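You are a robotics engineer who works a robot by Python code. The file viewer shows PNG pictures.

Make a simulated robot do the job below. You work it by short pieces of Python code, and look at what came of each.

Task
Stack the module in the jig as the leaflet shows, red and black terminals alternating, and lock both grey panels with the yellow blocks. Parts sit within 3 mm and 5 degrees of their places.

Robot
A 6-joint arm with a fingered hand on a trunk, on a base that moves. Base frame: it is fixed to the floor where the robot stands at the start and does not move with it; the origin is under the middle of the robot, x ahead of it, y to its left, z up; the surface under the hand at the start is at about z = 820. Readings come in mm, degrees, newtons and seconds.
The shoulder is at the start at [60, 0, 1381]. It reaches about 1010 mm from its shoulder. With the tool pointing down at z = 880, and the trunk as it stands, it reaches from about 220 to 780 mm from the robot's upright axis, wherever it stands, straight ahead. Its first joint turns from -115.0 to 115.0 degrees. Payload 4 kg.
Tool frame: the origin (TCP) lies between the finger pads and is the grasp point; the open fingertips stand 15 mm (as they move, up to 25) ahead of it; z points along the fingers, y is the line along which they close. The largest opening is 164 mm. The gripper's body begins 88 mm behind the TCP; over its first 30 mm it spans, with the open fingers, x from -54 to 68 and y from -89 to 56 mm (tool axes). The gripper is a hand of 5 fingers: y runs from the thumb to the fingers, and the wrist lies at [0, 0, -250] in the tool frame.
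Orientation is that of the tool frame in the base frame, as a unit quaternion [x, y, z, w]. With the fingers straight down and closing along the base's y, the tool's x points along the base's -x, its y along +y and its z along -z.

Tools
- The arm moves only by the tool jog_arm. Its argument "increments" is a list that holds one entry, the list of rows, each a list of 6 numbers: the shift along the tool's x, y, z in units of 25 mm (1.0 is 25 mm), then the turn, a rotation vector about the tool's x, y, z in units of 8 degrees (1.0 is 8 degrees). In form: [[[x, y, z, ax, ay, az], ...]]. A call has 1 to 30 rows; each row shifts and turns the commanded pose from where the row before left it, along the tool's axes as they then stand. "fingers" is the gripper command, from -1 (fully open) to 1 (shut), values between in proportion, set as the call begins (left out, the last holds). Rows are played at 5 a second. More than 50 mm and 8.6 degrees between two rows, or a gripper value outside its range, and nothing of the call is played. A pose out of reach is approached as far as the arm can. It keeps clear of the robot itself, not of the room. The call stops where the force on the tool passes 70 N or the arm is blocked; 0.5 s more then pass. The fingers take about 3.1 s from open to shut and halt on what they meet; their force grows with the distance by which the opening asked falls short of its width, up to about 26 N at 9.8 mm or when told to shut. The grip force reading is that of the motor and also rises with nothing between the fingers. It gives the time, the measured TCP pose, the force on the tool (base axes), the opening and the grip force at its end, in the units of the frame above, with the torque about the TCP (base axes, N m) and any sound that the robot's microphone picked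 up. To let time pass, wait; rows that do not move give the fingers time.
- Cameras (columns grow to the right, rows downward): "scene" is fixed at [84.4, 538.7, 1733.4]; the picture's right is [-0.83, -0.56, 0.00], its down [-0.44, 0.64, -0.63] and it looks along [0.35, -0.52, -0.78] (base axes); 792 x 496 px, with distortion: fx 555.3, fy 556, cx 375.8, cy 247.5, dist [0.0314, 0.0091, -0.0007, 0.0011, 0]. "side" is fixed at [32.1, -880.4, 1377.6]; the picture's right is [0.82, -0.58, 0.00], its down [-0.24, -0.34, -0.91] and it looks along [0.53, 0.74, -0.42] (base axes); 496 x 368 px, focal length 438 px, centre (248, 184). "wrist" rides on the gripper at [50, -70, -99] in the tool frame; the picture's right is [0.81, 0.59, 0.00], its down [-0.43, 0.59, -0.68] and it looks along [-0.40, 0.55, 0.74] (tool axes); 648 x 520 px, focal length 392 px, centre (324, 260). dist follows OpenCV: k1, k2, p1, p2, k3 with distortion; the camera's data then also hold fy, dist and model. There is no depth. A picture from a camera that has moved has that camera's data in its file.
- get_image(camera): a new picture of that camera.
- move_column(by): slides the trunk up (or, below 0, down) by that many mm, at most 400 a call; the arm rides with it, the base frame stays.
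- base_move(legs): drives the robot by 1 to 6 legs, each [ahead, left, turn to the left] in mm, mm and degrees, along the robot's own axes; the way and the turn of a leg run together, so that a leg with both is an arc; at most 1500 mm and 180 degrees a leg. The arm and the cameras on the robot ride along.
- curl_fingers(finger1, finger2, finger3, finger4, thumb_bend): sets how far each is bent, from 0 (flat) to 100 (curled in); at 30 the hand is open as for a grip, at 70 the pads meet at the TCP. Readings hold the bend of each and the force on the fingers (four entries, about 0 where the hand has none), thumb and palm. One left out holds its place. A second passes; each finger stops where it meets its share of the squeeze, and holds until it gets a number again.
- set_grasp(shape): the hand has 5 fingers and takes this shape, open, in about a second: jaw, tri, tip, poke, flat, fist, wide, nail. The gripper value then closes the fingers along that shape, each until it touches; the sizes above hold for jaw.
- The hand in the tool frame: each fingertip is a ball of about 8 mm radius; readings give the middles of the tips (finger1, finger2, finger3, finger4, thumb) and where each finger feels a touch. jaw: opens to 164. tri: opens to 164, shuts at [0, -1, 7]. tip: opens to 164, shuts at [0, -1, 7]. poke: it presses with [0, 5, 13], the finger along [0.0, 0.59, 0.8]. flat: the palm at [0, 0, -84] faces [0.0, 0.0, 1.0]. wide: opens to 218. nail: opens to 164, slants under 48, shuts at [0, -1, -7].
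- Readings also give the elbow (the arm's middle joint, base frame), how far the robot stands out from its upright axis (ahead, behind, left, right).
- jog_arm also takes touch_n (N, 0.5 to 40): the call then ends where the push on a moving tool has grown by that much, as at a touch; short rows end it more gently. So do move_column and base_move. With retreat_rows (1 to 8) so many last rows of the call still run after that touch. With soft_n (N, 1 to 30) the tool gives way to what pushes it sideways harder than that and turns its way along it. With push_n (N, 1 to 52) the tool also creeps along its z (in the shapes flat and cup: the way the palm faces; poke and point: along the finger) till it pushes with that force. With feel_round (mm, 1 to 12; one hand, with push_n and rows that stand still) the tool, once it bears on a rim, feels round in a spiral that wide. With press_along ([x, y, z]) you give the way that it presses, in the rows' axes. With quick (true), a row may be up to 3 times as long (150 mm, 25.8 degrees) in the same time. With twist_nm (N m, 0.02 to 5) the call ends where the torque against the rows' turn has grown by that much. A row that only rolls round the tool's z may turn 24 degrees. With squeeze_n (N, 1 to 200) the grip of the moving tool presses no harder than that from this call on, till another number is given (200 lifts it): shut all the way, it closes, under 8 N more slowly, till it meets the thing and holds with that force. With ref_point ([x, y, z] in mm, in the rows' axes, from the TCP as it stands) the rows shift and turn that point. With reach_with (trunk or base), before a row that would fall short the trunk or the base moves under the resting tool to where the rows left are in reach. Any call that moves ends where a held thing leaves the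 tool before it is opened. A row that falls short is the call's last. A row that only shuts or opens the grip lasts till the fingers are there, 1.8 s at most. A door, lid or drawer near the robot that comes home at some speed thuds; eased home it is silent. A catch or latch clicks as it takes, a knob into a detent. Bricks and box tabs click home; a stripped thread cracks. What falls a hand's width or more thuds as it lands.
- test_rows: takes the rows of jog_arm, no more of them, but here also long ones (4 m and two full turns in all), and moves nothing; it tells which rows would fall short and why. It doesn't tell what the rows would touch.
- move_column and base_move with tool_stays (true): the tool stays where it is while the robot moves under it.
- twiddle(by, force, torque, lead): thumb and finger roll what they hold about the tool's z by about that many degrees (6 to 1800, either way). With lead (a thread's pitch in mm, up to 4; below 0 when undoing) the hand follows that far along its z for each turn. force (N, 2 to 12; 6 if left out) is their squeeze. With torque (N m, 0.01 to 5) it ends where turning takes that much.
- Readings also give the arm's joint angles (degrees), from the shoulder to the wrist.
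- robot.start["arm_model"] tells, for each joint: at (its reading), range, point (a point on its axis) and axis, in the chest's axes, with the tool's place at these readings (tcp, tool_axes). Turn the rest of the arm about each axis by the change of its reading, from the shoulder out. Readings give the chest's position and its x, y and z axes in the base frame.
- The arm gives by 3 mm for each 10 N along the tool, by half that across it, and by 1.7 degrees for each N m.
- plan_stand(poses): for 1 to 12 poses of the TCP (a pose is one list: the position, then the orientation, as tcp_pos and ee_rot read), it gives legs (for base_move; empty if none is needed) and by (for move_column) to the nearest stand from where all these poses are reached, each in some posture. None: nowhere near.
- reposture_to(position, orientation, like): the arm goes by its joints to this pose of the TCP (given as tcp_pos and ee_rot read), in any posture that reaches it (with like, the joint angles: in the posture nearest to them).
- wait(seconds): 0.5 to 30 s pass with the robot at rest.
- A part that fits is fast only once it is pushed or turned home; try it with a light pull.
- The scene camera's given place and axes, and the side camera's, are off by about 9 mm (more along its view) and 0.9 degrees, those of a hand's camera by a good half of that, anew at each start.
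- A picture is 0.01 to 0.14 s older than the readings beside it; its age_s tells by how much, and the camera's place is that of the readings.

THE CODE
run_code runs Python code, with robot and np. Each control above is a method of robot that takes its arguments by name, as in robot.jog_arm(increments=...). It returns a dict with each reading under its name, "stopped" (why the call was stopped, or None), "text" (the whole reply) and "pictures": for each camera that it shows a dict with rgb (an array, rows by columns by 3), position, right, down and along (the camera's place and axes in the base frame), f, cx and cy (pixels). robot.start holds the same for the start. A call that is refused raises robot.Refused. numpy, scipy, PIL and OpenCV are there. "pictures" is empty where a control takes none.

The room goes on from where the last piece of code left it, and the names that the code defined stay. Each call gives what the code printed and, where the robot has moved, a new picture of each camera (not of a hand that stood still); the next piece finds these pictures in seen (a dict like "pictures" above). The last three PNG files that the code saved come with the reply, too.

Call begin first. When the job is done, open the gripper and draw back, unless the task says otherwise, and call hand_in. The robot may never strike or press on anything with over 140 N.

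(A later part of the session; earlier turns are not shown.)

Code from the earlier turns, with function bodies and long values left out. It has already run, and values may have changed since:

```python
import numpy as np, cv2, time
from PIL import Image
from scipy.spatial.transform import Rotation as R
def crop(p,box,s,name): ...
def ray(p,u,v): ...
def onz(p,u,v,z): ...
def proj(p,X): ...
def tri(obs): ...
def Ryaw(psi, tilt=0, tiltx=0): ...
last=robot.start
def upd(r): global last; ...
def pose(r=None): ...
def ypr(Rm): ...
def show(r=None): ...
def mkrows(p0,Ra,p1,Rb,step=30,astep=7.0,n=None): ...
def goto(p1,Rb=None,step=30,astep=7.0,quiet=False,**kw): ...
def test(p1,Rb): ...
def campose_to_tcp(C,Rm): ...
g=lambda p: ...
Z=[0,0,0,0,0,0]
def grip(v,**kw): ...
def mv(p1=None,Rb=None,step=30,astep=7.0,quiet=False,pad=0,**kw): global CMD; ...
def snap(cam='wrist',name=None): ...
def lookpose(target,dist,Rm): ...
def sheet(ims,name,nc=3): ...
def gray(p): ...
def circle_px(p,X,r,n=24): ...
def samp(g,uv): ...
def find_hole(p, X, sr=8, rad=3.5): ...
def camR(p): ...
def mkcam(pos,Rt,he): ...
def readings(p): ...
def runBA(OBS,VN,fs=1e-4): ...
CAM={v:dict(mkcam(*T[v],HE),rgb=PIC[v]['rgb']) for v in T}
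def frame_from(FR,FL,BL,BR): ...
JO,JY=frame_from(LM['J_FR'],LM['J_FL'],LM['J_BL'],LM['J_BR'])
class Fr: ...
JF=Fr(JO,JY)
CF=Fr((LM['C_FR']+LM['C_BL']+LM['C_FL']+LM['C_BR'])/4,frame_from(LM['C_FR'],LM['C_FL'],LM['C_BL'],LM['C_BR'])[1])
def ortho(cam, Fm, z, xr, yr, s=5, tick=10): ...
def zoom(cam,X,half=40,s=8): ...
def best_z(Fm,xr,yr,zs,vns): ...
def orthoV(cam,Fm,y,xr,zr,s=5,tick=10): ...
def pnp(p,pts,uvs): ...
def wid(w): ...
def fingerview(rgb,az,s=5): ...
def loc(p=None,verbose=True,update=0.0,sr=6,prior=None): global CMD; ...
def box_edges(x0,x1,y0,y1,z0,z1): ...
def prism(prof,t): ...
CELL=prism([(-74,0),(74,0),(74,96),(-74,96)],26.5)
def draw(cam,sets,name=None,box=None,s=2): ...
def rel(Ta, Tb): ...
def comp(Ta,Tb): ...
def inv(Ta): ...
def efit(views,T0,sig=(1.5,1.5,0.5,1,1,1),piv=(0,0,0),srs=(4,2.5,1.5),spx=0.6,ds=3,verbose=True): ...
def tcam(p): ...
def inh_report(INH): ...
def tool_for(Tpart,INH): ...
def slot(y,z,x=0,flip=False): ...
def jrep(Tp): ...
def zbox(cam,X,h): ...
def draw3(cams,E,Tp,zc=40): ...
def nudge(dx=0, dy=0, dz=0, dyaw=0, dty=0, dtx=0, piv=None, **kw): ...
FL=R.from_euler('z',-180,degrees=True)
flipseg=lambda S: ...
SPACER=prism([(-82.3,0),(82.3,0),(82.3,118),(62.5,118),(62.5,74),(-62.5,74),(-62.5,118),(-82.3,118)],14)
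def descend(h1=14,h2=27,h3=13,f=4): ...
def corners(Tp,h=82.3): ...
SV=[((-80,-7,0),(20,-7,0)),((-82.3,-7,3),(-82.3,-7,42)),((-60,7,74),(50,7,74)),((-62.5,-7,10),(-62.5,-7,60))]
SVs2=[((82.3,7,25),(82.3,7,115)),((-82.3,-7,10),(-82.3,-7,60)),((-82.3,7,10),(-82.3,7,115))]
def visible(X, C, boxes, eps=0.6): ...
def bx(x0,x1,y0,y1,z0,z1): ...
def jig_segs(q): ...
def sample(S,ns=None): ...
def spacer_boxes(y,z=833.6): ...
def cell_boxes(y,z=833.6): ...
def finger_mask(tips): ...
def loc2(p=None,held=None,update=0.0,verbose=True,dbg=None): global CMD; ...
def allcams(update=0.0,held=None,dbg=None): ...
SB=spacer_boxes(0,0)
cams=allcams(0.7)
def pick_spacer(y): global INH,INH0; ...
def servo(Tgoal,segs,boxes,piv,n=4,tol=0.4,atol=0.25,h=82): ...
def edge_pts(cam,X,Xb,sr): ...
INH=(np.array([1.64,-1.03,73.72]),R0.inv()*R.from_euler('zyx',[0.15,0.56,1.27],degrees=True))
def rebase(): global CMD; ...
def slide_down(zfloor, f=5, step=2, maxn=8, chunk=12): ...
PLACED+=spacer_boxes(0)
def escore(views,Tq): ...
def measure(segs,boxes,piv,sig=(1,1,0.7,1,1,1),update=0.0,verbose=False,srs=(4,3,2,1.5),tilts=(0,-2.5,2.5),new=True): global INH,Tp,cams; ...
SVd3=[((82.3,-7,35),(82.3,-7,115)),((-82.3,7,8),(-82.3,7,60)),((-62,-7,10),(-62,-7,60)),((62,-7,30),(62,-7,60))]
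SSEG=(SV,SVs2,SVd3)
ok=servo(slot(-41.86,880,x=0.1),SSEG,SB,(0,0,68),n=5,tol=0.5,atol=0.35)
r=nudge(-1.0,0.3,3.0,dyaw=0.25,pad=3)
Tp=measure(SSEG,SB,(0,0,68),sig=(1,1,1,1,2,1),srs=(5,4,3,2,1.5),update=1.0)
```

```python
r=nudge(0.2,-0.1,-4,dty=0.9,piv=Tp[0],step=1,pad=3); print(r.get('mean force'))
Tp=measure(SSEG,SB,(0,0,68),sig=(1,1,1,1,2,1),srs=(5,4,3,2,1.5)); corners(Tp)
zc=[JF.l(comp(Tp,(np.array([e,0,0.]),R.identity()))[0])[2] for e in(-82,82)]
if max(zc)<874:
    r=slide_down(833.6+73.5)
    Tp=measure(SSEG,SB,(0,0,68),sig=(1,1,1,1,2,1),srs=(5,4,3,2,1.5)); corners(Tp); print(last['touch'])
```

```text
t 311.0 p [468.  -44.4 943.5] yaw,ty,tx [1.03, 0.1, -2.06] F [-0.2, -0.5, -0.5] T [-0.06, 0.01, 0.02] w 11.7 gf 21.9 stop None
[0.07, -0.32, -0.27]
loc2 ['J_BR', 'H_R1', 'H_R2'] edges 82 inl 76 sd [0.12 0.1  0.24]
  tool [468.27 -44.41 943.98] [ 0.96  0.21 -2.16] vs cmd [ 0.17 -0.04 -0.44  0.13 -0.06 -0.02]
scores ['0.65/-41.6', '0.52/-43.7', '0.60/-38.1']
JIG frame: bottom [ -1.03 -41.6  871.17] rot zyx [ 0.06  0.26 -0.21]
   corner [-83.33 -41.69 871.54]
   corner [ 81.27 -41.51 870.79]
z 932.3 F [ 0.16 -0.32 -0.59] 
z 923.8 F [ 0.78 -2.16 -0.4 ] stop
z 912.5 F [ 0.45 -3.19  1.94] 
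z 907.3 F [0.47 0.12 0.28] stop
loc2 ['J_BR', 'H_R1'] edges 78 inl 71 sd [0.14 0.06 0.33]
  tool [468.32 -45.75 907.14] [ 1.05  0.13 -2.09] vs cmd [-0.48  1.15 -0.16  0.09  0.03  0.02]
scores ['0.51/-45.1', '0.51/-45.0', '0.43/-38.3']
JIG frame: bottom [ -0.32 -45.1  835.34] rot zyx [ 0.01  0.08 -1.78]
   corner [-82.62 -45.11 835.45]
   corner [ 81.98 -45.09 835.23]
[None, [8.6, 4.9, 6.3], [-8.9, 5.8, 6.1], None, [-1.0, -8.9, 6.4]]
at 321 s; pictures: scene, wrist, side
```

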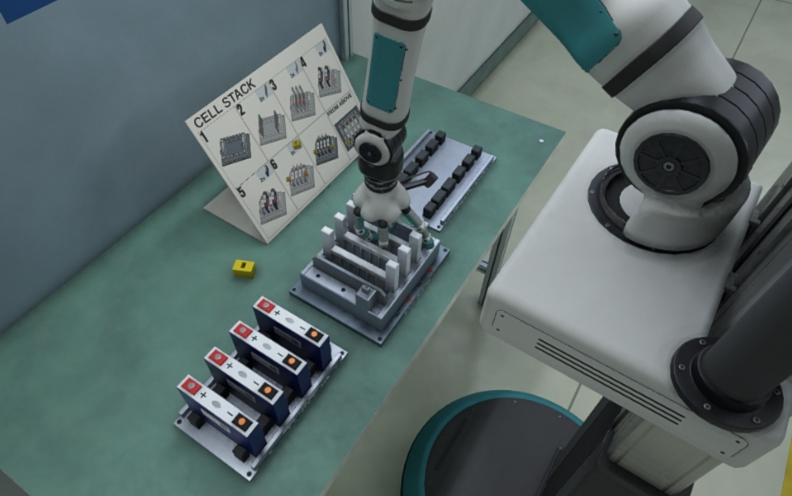

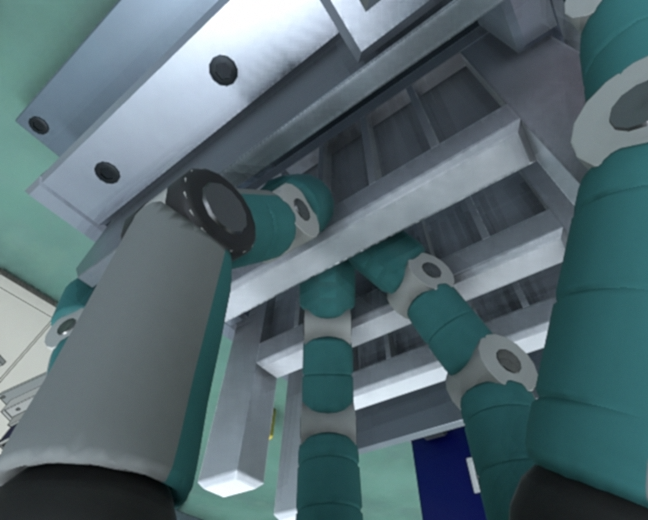

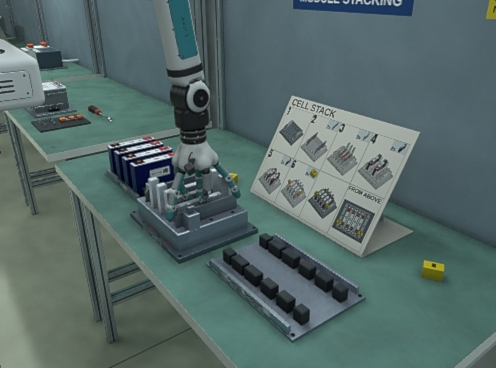

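```python
rebase()
r=grip(wid(19)); r=upd(robot.jog_arm(increments=[[Z]*2])); print(r['width'],r['touch'],r['mean force'])
r=nudge(dz=22,step=5,touch_n=6)
r=mv(JF.w([0,-40,1040]),Ryaw(JY),step=15,pad=1)
PLACED+=spacer_boxes(-41.86)
r=upd(robot.set_grasp(shape='wide'))
def topview(name,ps=-54,ty=28,dist=330,T_=None):
    Rm=Ryaw(ps,ty); tg=lookpose(JF.w([0,0,900]) if T_ is None else T_,dist,Rm)
    r=mv(tg,Rm,pad=1); p=snap('wrist',name); CAM[name]=loc2(p,update=0.7); return CAM[name]
c=topview('top1')
def mark(im,xr,yr,s,rects,col=(255,0,0)):
    for x0,x1,y0,y1 in rects:
        for x in np.arange(x0,x1+.01,2):
            for y in(y0,y1): cv2.circle(im,(int((yr[1]-y)*s),int((xr[1]-x)*s)),1,col,-1)
        for y in np.arange(y0,y1+.01,2):
            for x in(x0,x1): cv2.circle(im,(int((yr[1]-y)*s),int((xr[1]-x)*s)),1,col,-1)
    return im
xr=(-95,95);yr=(-115,115)
Image.fromarray(mark(ortho(c,JF,951.2,xr,yr,6),xr,yr,6,[(a,a+19.8,y-7,y+7) for a in(-82.3,62.5) for y in(-41.86,0,41.86)])).save('a.png')
Image.fromarray(mark(ortho(c,JF,911.6,xr,yr,6),xr,yr,6,[(-72,72,y-3,y+3) for y in(-79.6,79.6)])).save('b.png')
```

```text
19.0 [None, [20.8, 34.0, -3.2], None, None, None] [0.35, -0.78, 0.4]
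t 323.7 p [468.2 -47.  929.3] yaw,ty,tx [1.03, 0.09, -2.18] F [0.1, -0.3, 0.3] T [0.02, -0.04, -0.01] w 20.1 gf 0.1 stop None
t 325.9 p [ 468.4  -48.2 1039.9] yaw,ty,tx [1.49, -0.11, 0.0] F [0.1, 0.7, -0.3] T [-0.02, -0.02, 0.0] w 20.0 gf 0.2 stop None
t 329.3 p [ 477.6   -6.9 1100.2] yaw,ty,tx [-53.83, 28.01, 0.07] F [0.9, -0.2, 0.4] T [0.01, -0.02, -0.01] w 217.4 gf 0.0 stop None
loc2 ['J_FR', 'J_BL', 'J_BR', 'H_R1', 'H_R2', 'H_L1', 'H_L2', 'P_FL', 'P_BL', 'C_FR', 'C_BR'] edges 599 inl 397 sd [0.26 0.24 0.11]
  tool [ 478.55   -5.43 1100.76] [-53.98  27.96   0.1 ] vs cmd [ 0.98  0.23 -0.89  0.11 -0.04  0.02]
at 329 s; pictures: scene, wrist, side, a.png, b.png
```

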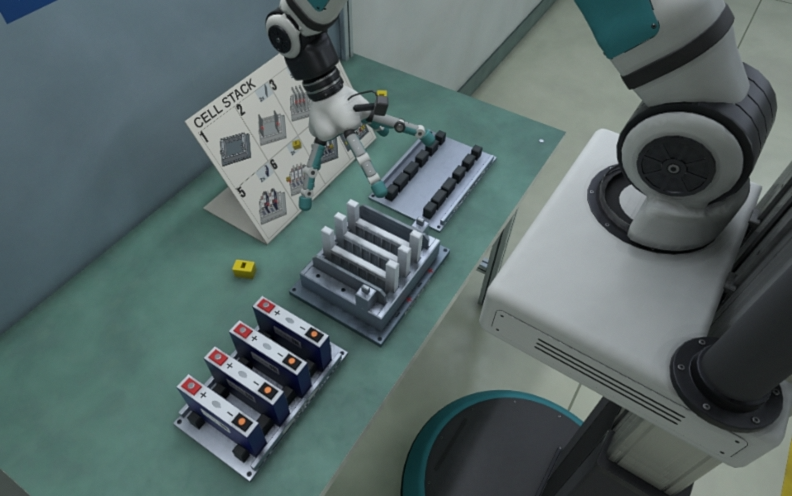

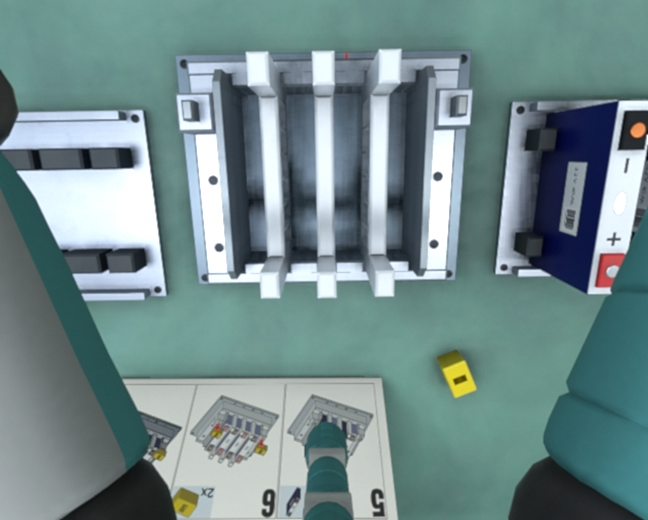

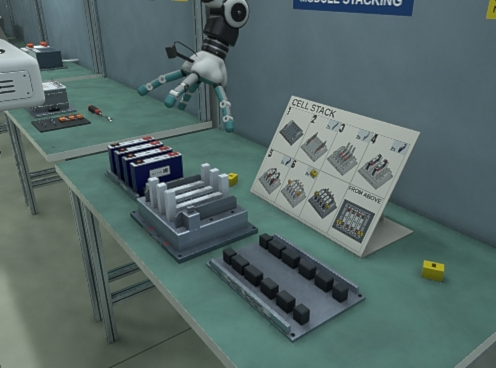

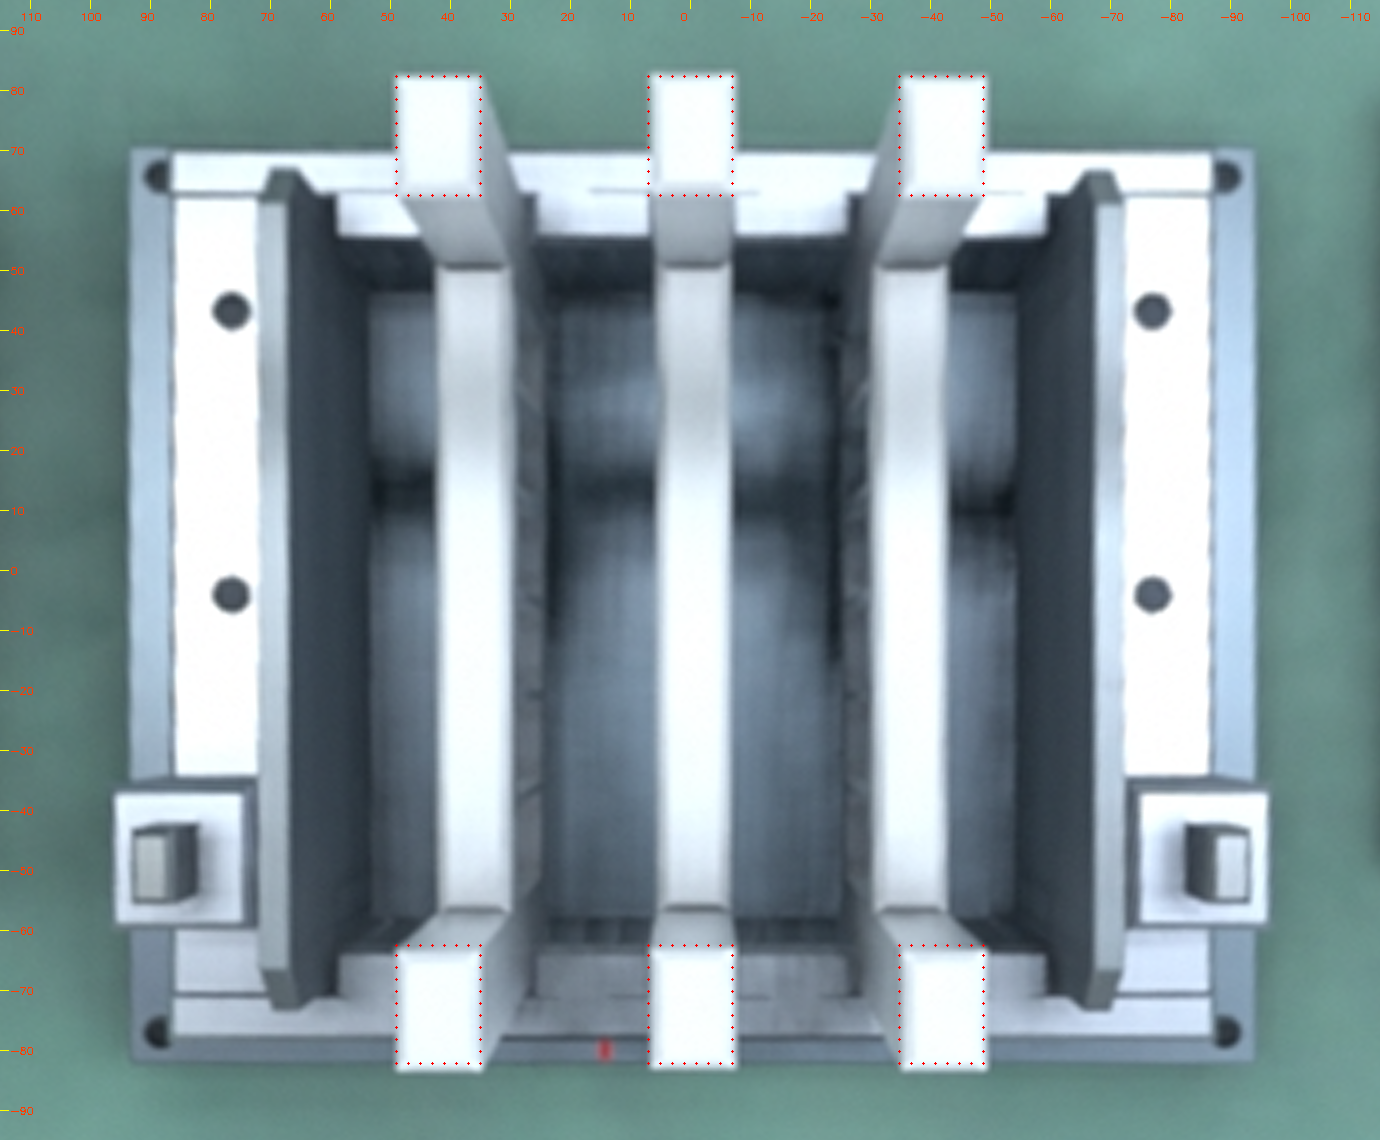

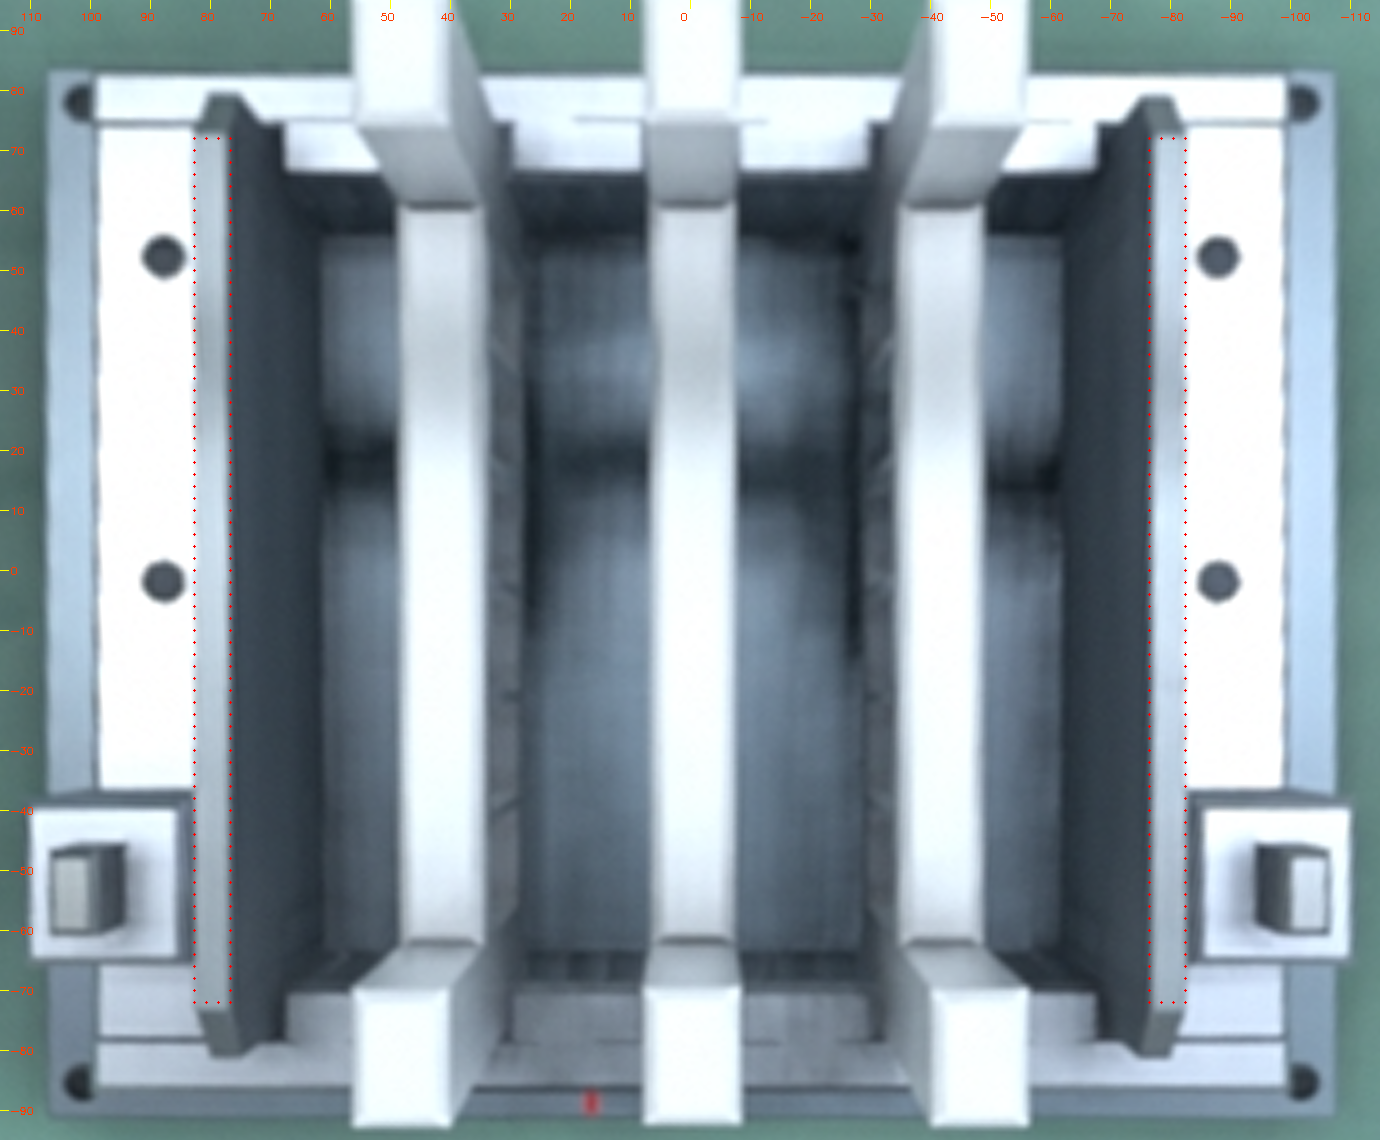

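```python
r=mv([480,150,1100],Ryaw(-110))
r=upd(robot.set_grasp(shape='tri'))
r=grip(wid(43))
gC=CF.w([0,90-2.3,923.5-10+7])
r=mv(gC+[0,0,140],Ryaw(CF.yaw-180),pad=1); cam=loc2(update=0.7)
r=mv(gC+[0,0,60],pad=1); cam=loc2(update=0.5)
r=mv(gC+[0,0,26],Ryaw(CF.yaw-180),step=10,pad=1); cam=loc2(update=0.3)
draw(cam,[(CELL,(CF.w([0,y,827.5]),CF.R),(255,0,0)) for y in(90,30)],'a.png');
```

```text
t 331.7 p [ 479.8  150.4 1100.4] yaw,ty,tx [-110.04, 0.03, -0.16] F [0.3, 0.0, 0.6] T [-0.01, 0.02, -0.04] w 217.4 gf 0.1 stop None
t 338.3 p [ 478.4  396.6 1061. ] yaw,ty,tx [-178.74, -0.12, -0.23] F [0.8, -0.2, 0.6] T [-0.04, 0.02, 0.01] w 42.8 gf 0.1 stop None
loc2 ['H_L2', 'C_FL'] edges 141 inl 74 sd [0.37 0.31 0.37]
  tool [ 477.66  395.95 1060.59] [-178.78   -0.02   -0.23] vs cmd [ 0.02 -0.47  0.09 -0.23 -0.02 -0.11]
t 339.5 p [477.2 396.2 980.1] yaw,ty,tx [-178.63, -0.23, -0.23] F [-0.5, 0.0, -0.2] T [-0.01, 0.01, -0.04] w 42.8 gf 0.1 stop None
loc2 ['C_FL'] edges 74 inl 17 sd [0.38 0.3  0.52]
  tool [478.08 396.64 980.09] [-178.66   -0.2    -0.15] vs cmd [ 0.44  0.23 -0.41  0.01 -0.18  0.09]
t 340.7 p [476.4 395.7 947. ] yaw,ty,tx [-178.63, 0.23, 0.23] F [-0.8, 0.9, 0.3] T [0.0, -0.02, -0.01] w 42.8 gf 0.1 stop None
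loc2 ['C_FL'] edges 65 inl 21 sd [0.37 0.26 0.49]
  tool [476.92 396.83 946.4 ] [-178.66    0.15    0.14] vs cmd [-0.72  0.42 -0.1   0.14  0.15  0.01]
at 341 s; pictures: scene, wrist, side, a.png
```

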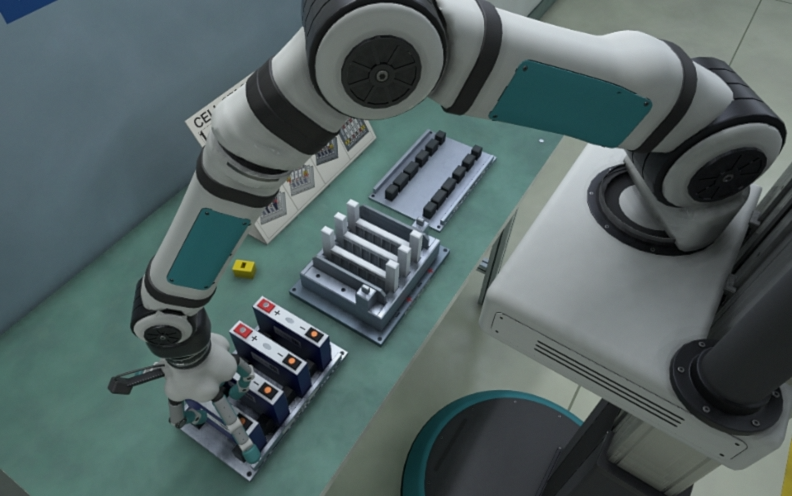

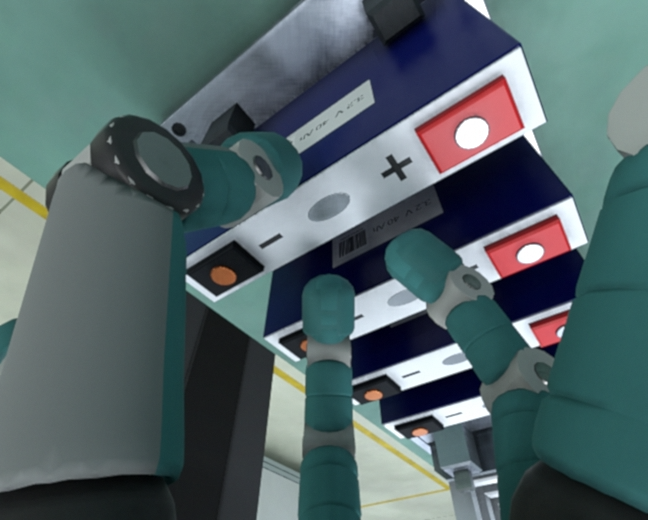

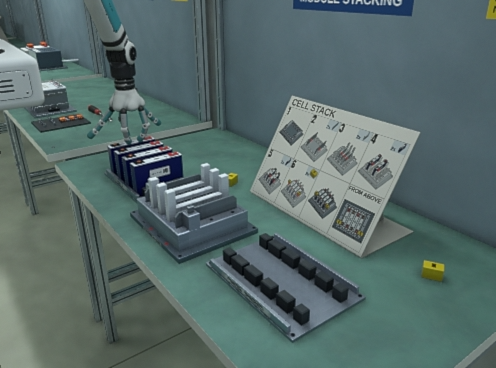

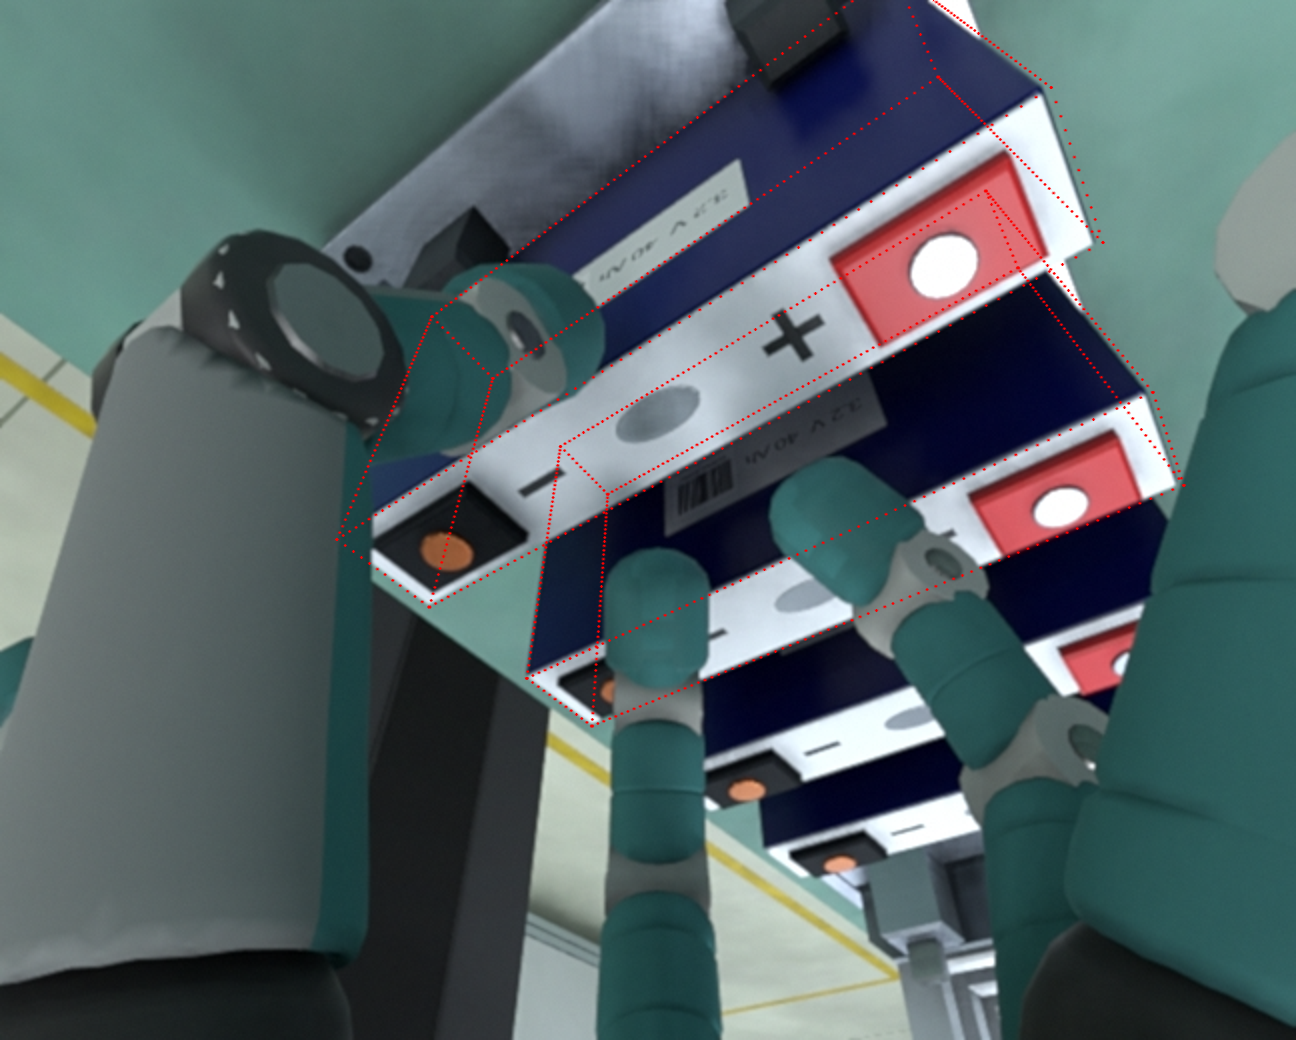

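```python
r=mv(gC,step=8,pad=1,touch_n=5)
r=grip(1.0,squeeze_n=200); r=upd(robot.jog_arm(increments=[[Z]*3])); print(r['width'],r['gripper_force'],r['bend'],r['finger forces'],r['fingertips'],r['touch'])
r=upd(robot.curl_fingers(finger1=0,finger4=0)); print(r['width'],r['gripper_force'],r['bend'],r['finger forces'],r['fingertips'])
r=upd(robot.jog_arm(increments=[[Z]*3])); print(r['width'],r['gripper_force'],r['bend'],r['finger forces'],r['fingertips'])
cam1=loc2()
r=mv(gC+[0,0,7],step=2,pad=4); print(r['mean force'],r['width'],r['bend'],r['finger forces'],r['touch'])
```

```text
t 342.1 p [477.5 396.1 919.8] yaw,ty,tx [-178.63, 0.23, 0.23] F [0.5, -0.1, 0.0] T [-0.02, -0.03, -0.02] w 42.8 gf 0.1 stop None
26.9 26.2 [27.0, 65.0, 65.0, 20.0, 63.0] [0.0, 14.0, 13.3, 0.0, 27.1, 0.0] [[89.6, -29.2, 5.1], [10.8, 16.4, 5.7], [-10.2, 16.8, 4.4], [-94.5, -29.9, 2.8], [-0.1, -20.5, 7.2]] [None, [10.4, 12.2, 5.7], [-9.8, 12.0, 5.1], None, [-0.2, -14.9, 6.4]]
98.9 27.1 [2.0, 65.0, 65.0, 12.0, 63.0] [0.1, 14.3, 13.1, 0.0, 27.2, 0.1] [[112.2, -35.9, -11.1], [10.8, 16.4, 5.7], [-10.2, 16.8, 4.4], [-105.5, -35.3, -4.8], [-0.1, -20.5, 7.2]]
99.0 27.5 [0.0, 65.0, 65.0, 11.0, 63.0] [0.1, 14.2, 13.0, 0.0, 27.2, 0.0] [[112.2, -35.9, -11.1], [10.8, 16.4, 5.7], [-10.2, 16.8, 4.4], [-107.7, -35.4, -6.8], [-0.1, -20.5, 7.2]]
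loc2 [] edges 60 inl 21 sd [0.51 0.54 0.46]
  tool [477.2  396.88 918.62] [-178.78    0.12    0.43] vs cmd [-0.44  0.47 -1.88  0.39  0.07 -0.11]
t 348.9 p [477.2 396.1 927.1] yaw,ty,tx [-178.63, 0.35, 0.23] F [0.5, 0.2, -7.6] T [-0.02, 0.0, 0.01] w 99.0 gf 26.8 stop None
[0.2, -0.01, -7.69] 99.0 [0.0, 65.0, 65.0, 11.0, 63.0] [0.0, 14.0, 12.8, 0.0, 26.8, 0.0] [None, [10.0, 11.1, 5.7], [-9.2, 10.9, 5.6], None, [-0.4, -15.9, 6.7]]
at 349 s; pictures: scene, wrist, side
```

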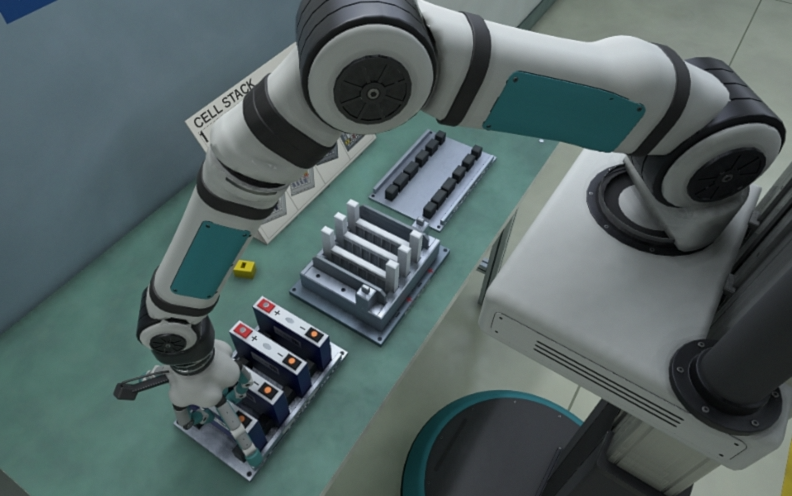

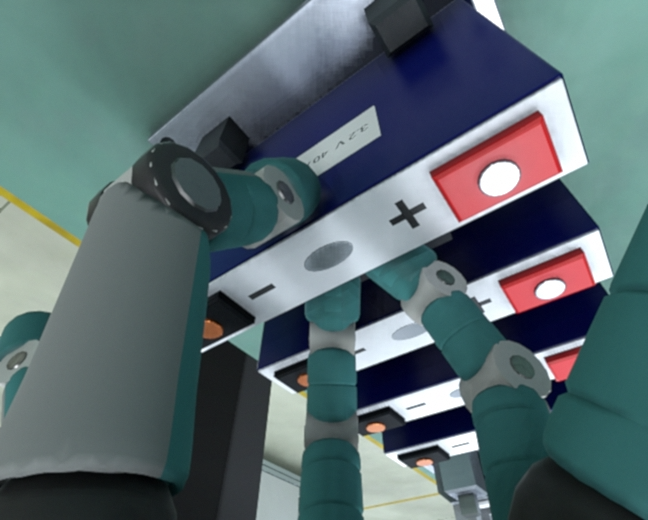

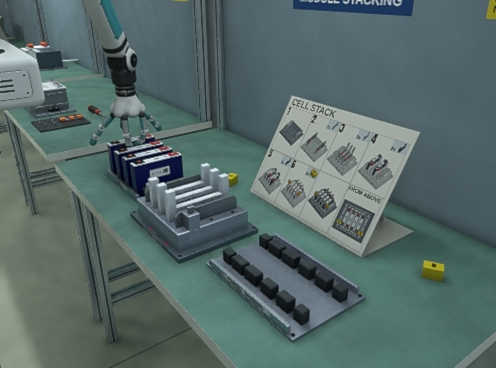

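```python
CL=73.7;CW=13.2
CELL=prism([(-CL,0),(CL,0),(CL,96),(-CL,96)],2*CW)
CB=[bx(-CL,CL,-CW,CW,0,98)]
CV=[((-72,-CW,96),(-12,-CW,96)),((22,-CW,96),(45,-CW,96)),((-72,CW,96),(-58,CW,96)),((-35,CW,96),(55,CW,96)),((-CL,-11,96),(-CL,11,96)),((-CL,-CW,20),(-CL,-CW,93)),((-55,-CW,0),(15,-CW,0))]
INH0=rel(cam1['T'],(CF.w([0,90,827.5]),CF.R*FL)); inh_report(INH0)
INH=INH0
for i in range(3):
    p=snap('wrist')
    INH=efit([(tcam(p),CV)],INH,sig=(2,2,2,2,2,2),piv=(0,0,86),srs=(6,4,2.5,1.5)); inh_report(INH)
    r=upd(robot.wait(seconds=3))
print(r['mean force'],r['bend'],r['finger forces'])
draw(tcam(p),[(CELL,INH,(255,0,0))],'a.png');
```

```text
in hand: bottom [ 0.6  -1.13 91.13] top [ 0.46 -1.66 21.13] rot(zyx) [0.1  0.11 0.43]
fit [ 0.21 -0.67 -1.07 -0.12 -0.27 -0.  ] sd [0.08 0.14 0.2  0.06 0.1  0.08]
    19/20:0.09 5/7:-0.13 4/4:-0.13 29/30:-0.00 3/7:-0.62 22/24:0.08 18/23:0.02
in hand: bottom [-0.02 -1.98 92.2 ] top [ 0.17 -2.36 22.2 ] rot(zyx) [ 0.1  -0.16  0.31]
fit [ 0.    0.02 -0.02 -0.01 -0.    0.01] sd [0.09 0.14 0.2  0.06 0.1  0.08]
    20/20:0.10 5/7:-0.14 4/4:-0.15 28/30:0.01 4/7:-0.60 23/24:0.10 18/23:0.01
in hand: bottom [-0.03 -1.99 92.22] top [ 0.17 -2.35 22.22] rot(zyx) [ 0.11 -0.16  0.3 ]
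fit [ 0.01  0.   -0.    0.02  0.02  0.03] sd [0.09 0.14 0.2  0.07 0.1  0.09]
    19/20:0.10 5/7:-0.15 4/4:-0.13 28/30:-0.00 4/7:-0.55 23/24:0.10 17/23:0.03
in hand: bottom [-0.02 -1.95 92.22] top [ 0.16 -2.34 22.22] rot(zyx) [ 0.14 -0.15  0.32]
[-0.24, -0.09, -7.8] [0.0, 65.0, 65.0, 11.0, 63.0] [0.1, 14.0, 12.8, 0.1, 26.8, 0.0]
at 358 s; pictures: scene, wrist, side, a.png
```

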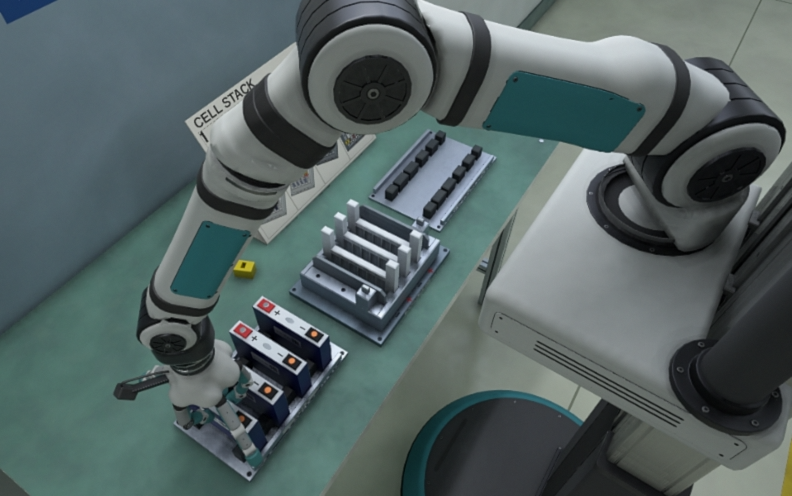

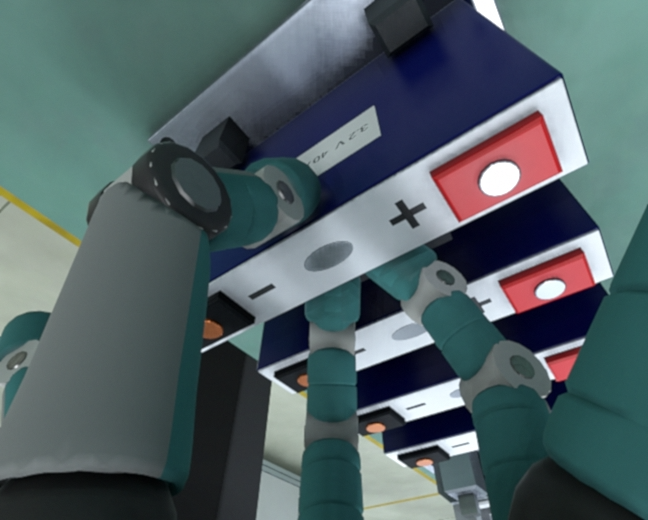

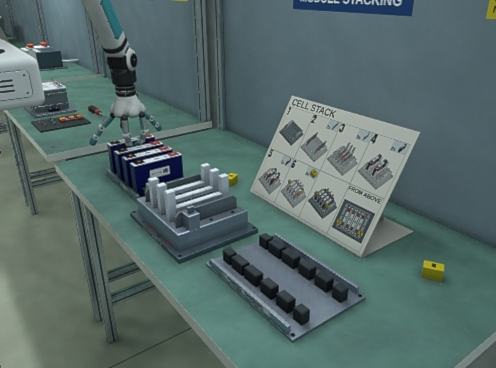

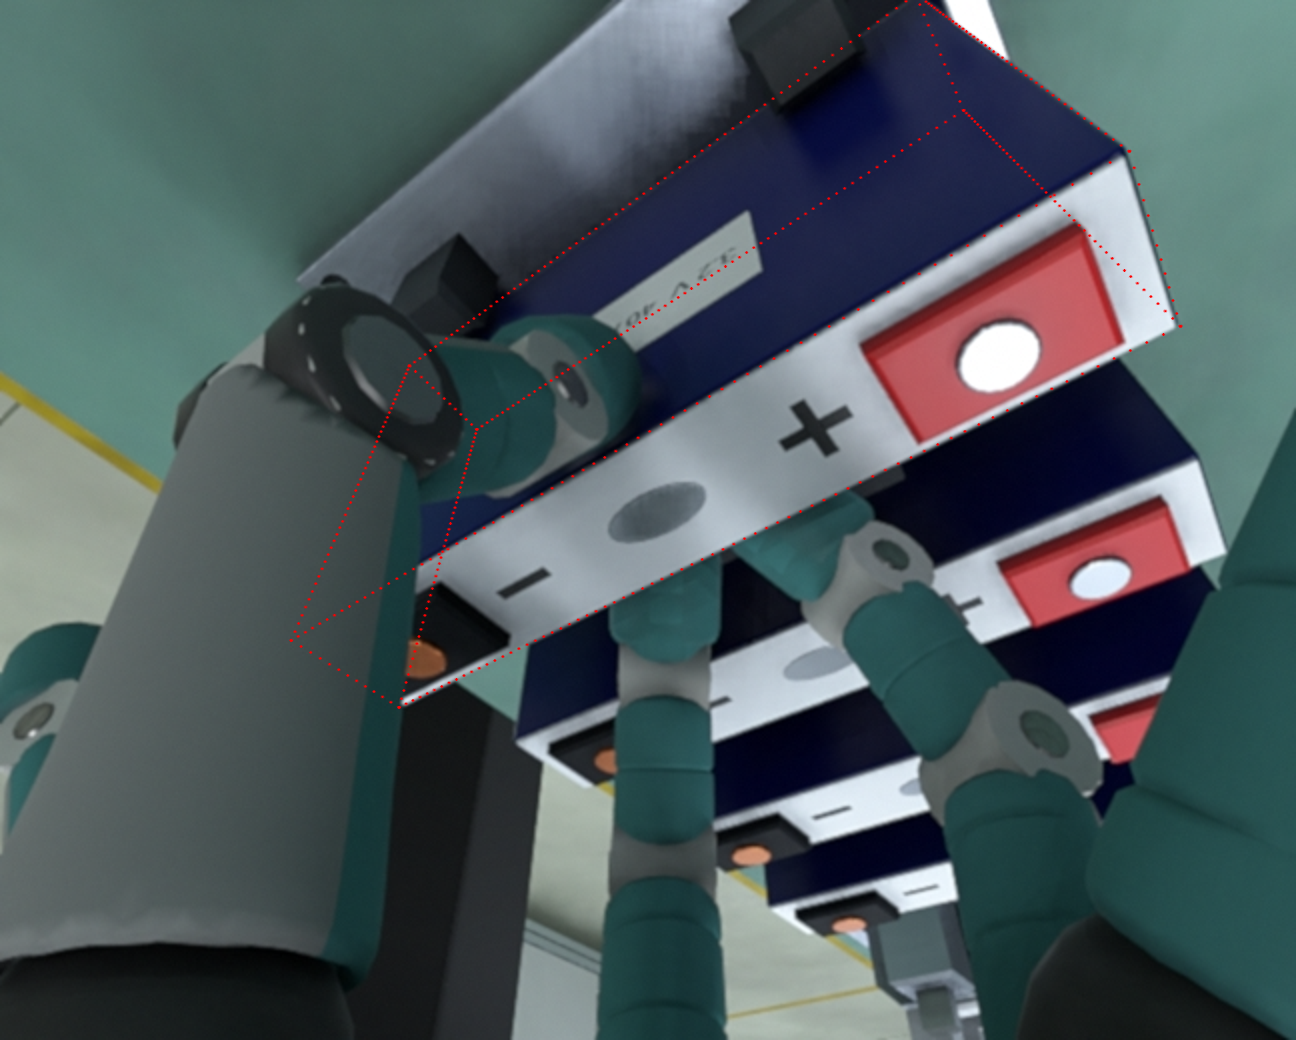

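```python
r=mv(gC+[0,0,40],step=6,touch_n=10); assert not r['stopped']
r=mv(gC+[0,0,155],step=15,pad=2)
p=snap('wrist'); INH=efit([(tcam(p),CV)],INH,sig=(2,2,2,2,2,2),piv=(0,0,86),srs=(6,4,2.5,1.5)); inh_report(INH)
CY=[62.8,20.93,-20.93,-62.8]
tp=tool_for(slot(CY[0]+1.5,980,flip=True),INH); r=mv(*tp,step=18,pad=2)
cam=loc2(update=0.8,held=(INH,CB))
tp=tool_for(slot(CY[0]+1.5,957,flip=True),INH); r=mv(*tp,step=8,pad=3)
CVd=[((-72,-CW,0),(72,-CW,0)),((CL,-CW,3),(CL,-CW,93)),((-CL,CW,3),(-CL,CW,50)),((-50,-CW,96),(70,-CW,96))]
CVs=[((-72,CW,0),(72,CW,0)),((CL,CW,3),(CL,CW,93)),((-CL,-CW,3),(-CL,-CW,93)),((-CL,-11,0),(-CL,11,0))]
CSEGf=(CV,flipseg(CVs),flipseg(CVd)); CSEG=(CV,CVs,CVd)
Tp=measure(CSEGf,CB,(0,0,86),tilts=(0,),verbose=True,update=0.5); inh_report(INH); corners(Tp,CL)
draw3(cams,CELL,Tp,50)
```

```text
t 359.7 p [477.8 396.3 960.8] yaw,ty,tx [-178.63, 0.23, 0.23] F [0.0, 0.4, -8.2] T [0.01, 0.03, 0.01] w 99.0 gf 26.2 stop None
t 361.9 p [ 478.   395.7 1075.2] yaw,ty,tx [-178.63, 0.23, 0.23] F [0.2, 0.3, -7.8] T [-0.03, 0.02, 0.0] w 99.0 gf 27.0 stop None
fit [-0.12  0.19 -0.44  0.42  0.05  0.16] sd [0.09 0.16 0.22 0.07 0.09 0.08]
    18/20:0.06 5/7:-0.16 4/4:-0.47 28/30:0.03 2/7:-0.78 24/24:0.04 15/23:-0.00
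in hand: bottom [ 0.18 -1.13 92.65] top [ 0.29 -2.03 22.66] rot(zyx) [ 0.3  -0.09  0.74]
t 366.3 p [ 465.9   55.9 1071.9] yaw,ty,tx [-178.62, 0.0, 0.34] F [0.7, -0.1, -8.8] T [-0.03, 0.0, 0.01] w 99.0 gf 26.7 stop None
loc2 ['J_FL', 'H_L1', 'P_BL'] edges 74 inl 67 sd [0.3  0.25 0.26]
  tool [ 466.4    55.07 1072.19] [-178.61   -0.13    0.42] vs cmd [ 1.05 -0.49 -0.44 -0.33 -0.06  0.33]
t 367.6 p [ 464.6   56.1 1049.5] yaw,ty,tx [-179.2, -0.11, 0.92] F [-0.4, 0.6, -7.5] T [-0.02, 0.0, 0.0] w 99.0 gf 26.5 stop None
loc2 ['J_FL', 'H_L1', 'P_BL'] edges 62 inl 52 sd [0.27 0.21 0.24]
  tool [ 465.29   56.01 1049.72] [-179.1    -0.14    0.94] vs cmd [-0.07  0.44  0.09  0.2  -0.06 -0.16]
fit [-0.22 -0.01 -0.55  0.43 -0.27 -0.05] sd [0.08 0.11 0.16 0.05 0.09 0.08]
    20/20:0.13 5/7:-0.08 2/4:-0.80 29/30:-0.06 0/7:-1.06 24/24:0.11 23/23:-0.05
    48/48:-0.48 23/30:-0.43 11/30:-0.24 7/7:0.14
    22/48:0.70 30/30:0.06 14/15:-0.33 28/40:-0.22
scores ['0.58/64.4']
JIG frame: bottom [ -0.13  64.44 956.55] rot zyx [179.8    0.2   -0.23]
in hand: bottom [-0.   -0.49 93.19] top [ 0.44 -1.91 23.21] rot(zyx) [ 0.26 -0.36  1.17]
   corner [ 73.57  64.17 956.29]
   corner [-73.83  64.7  956.81]
at 368 s; pictures: scene, wrist, side, a.png, b.png
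```

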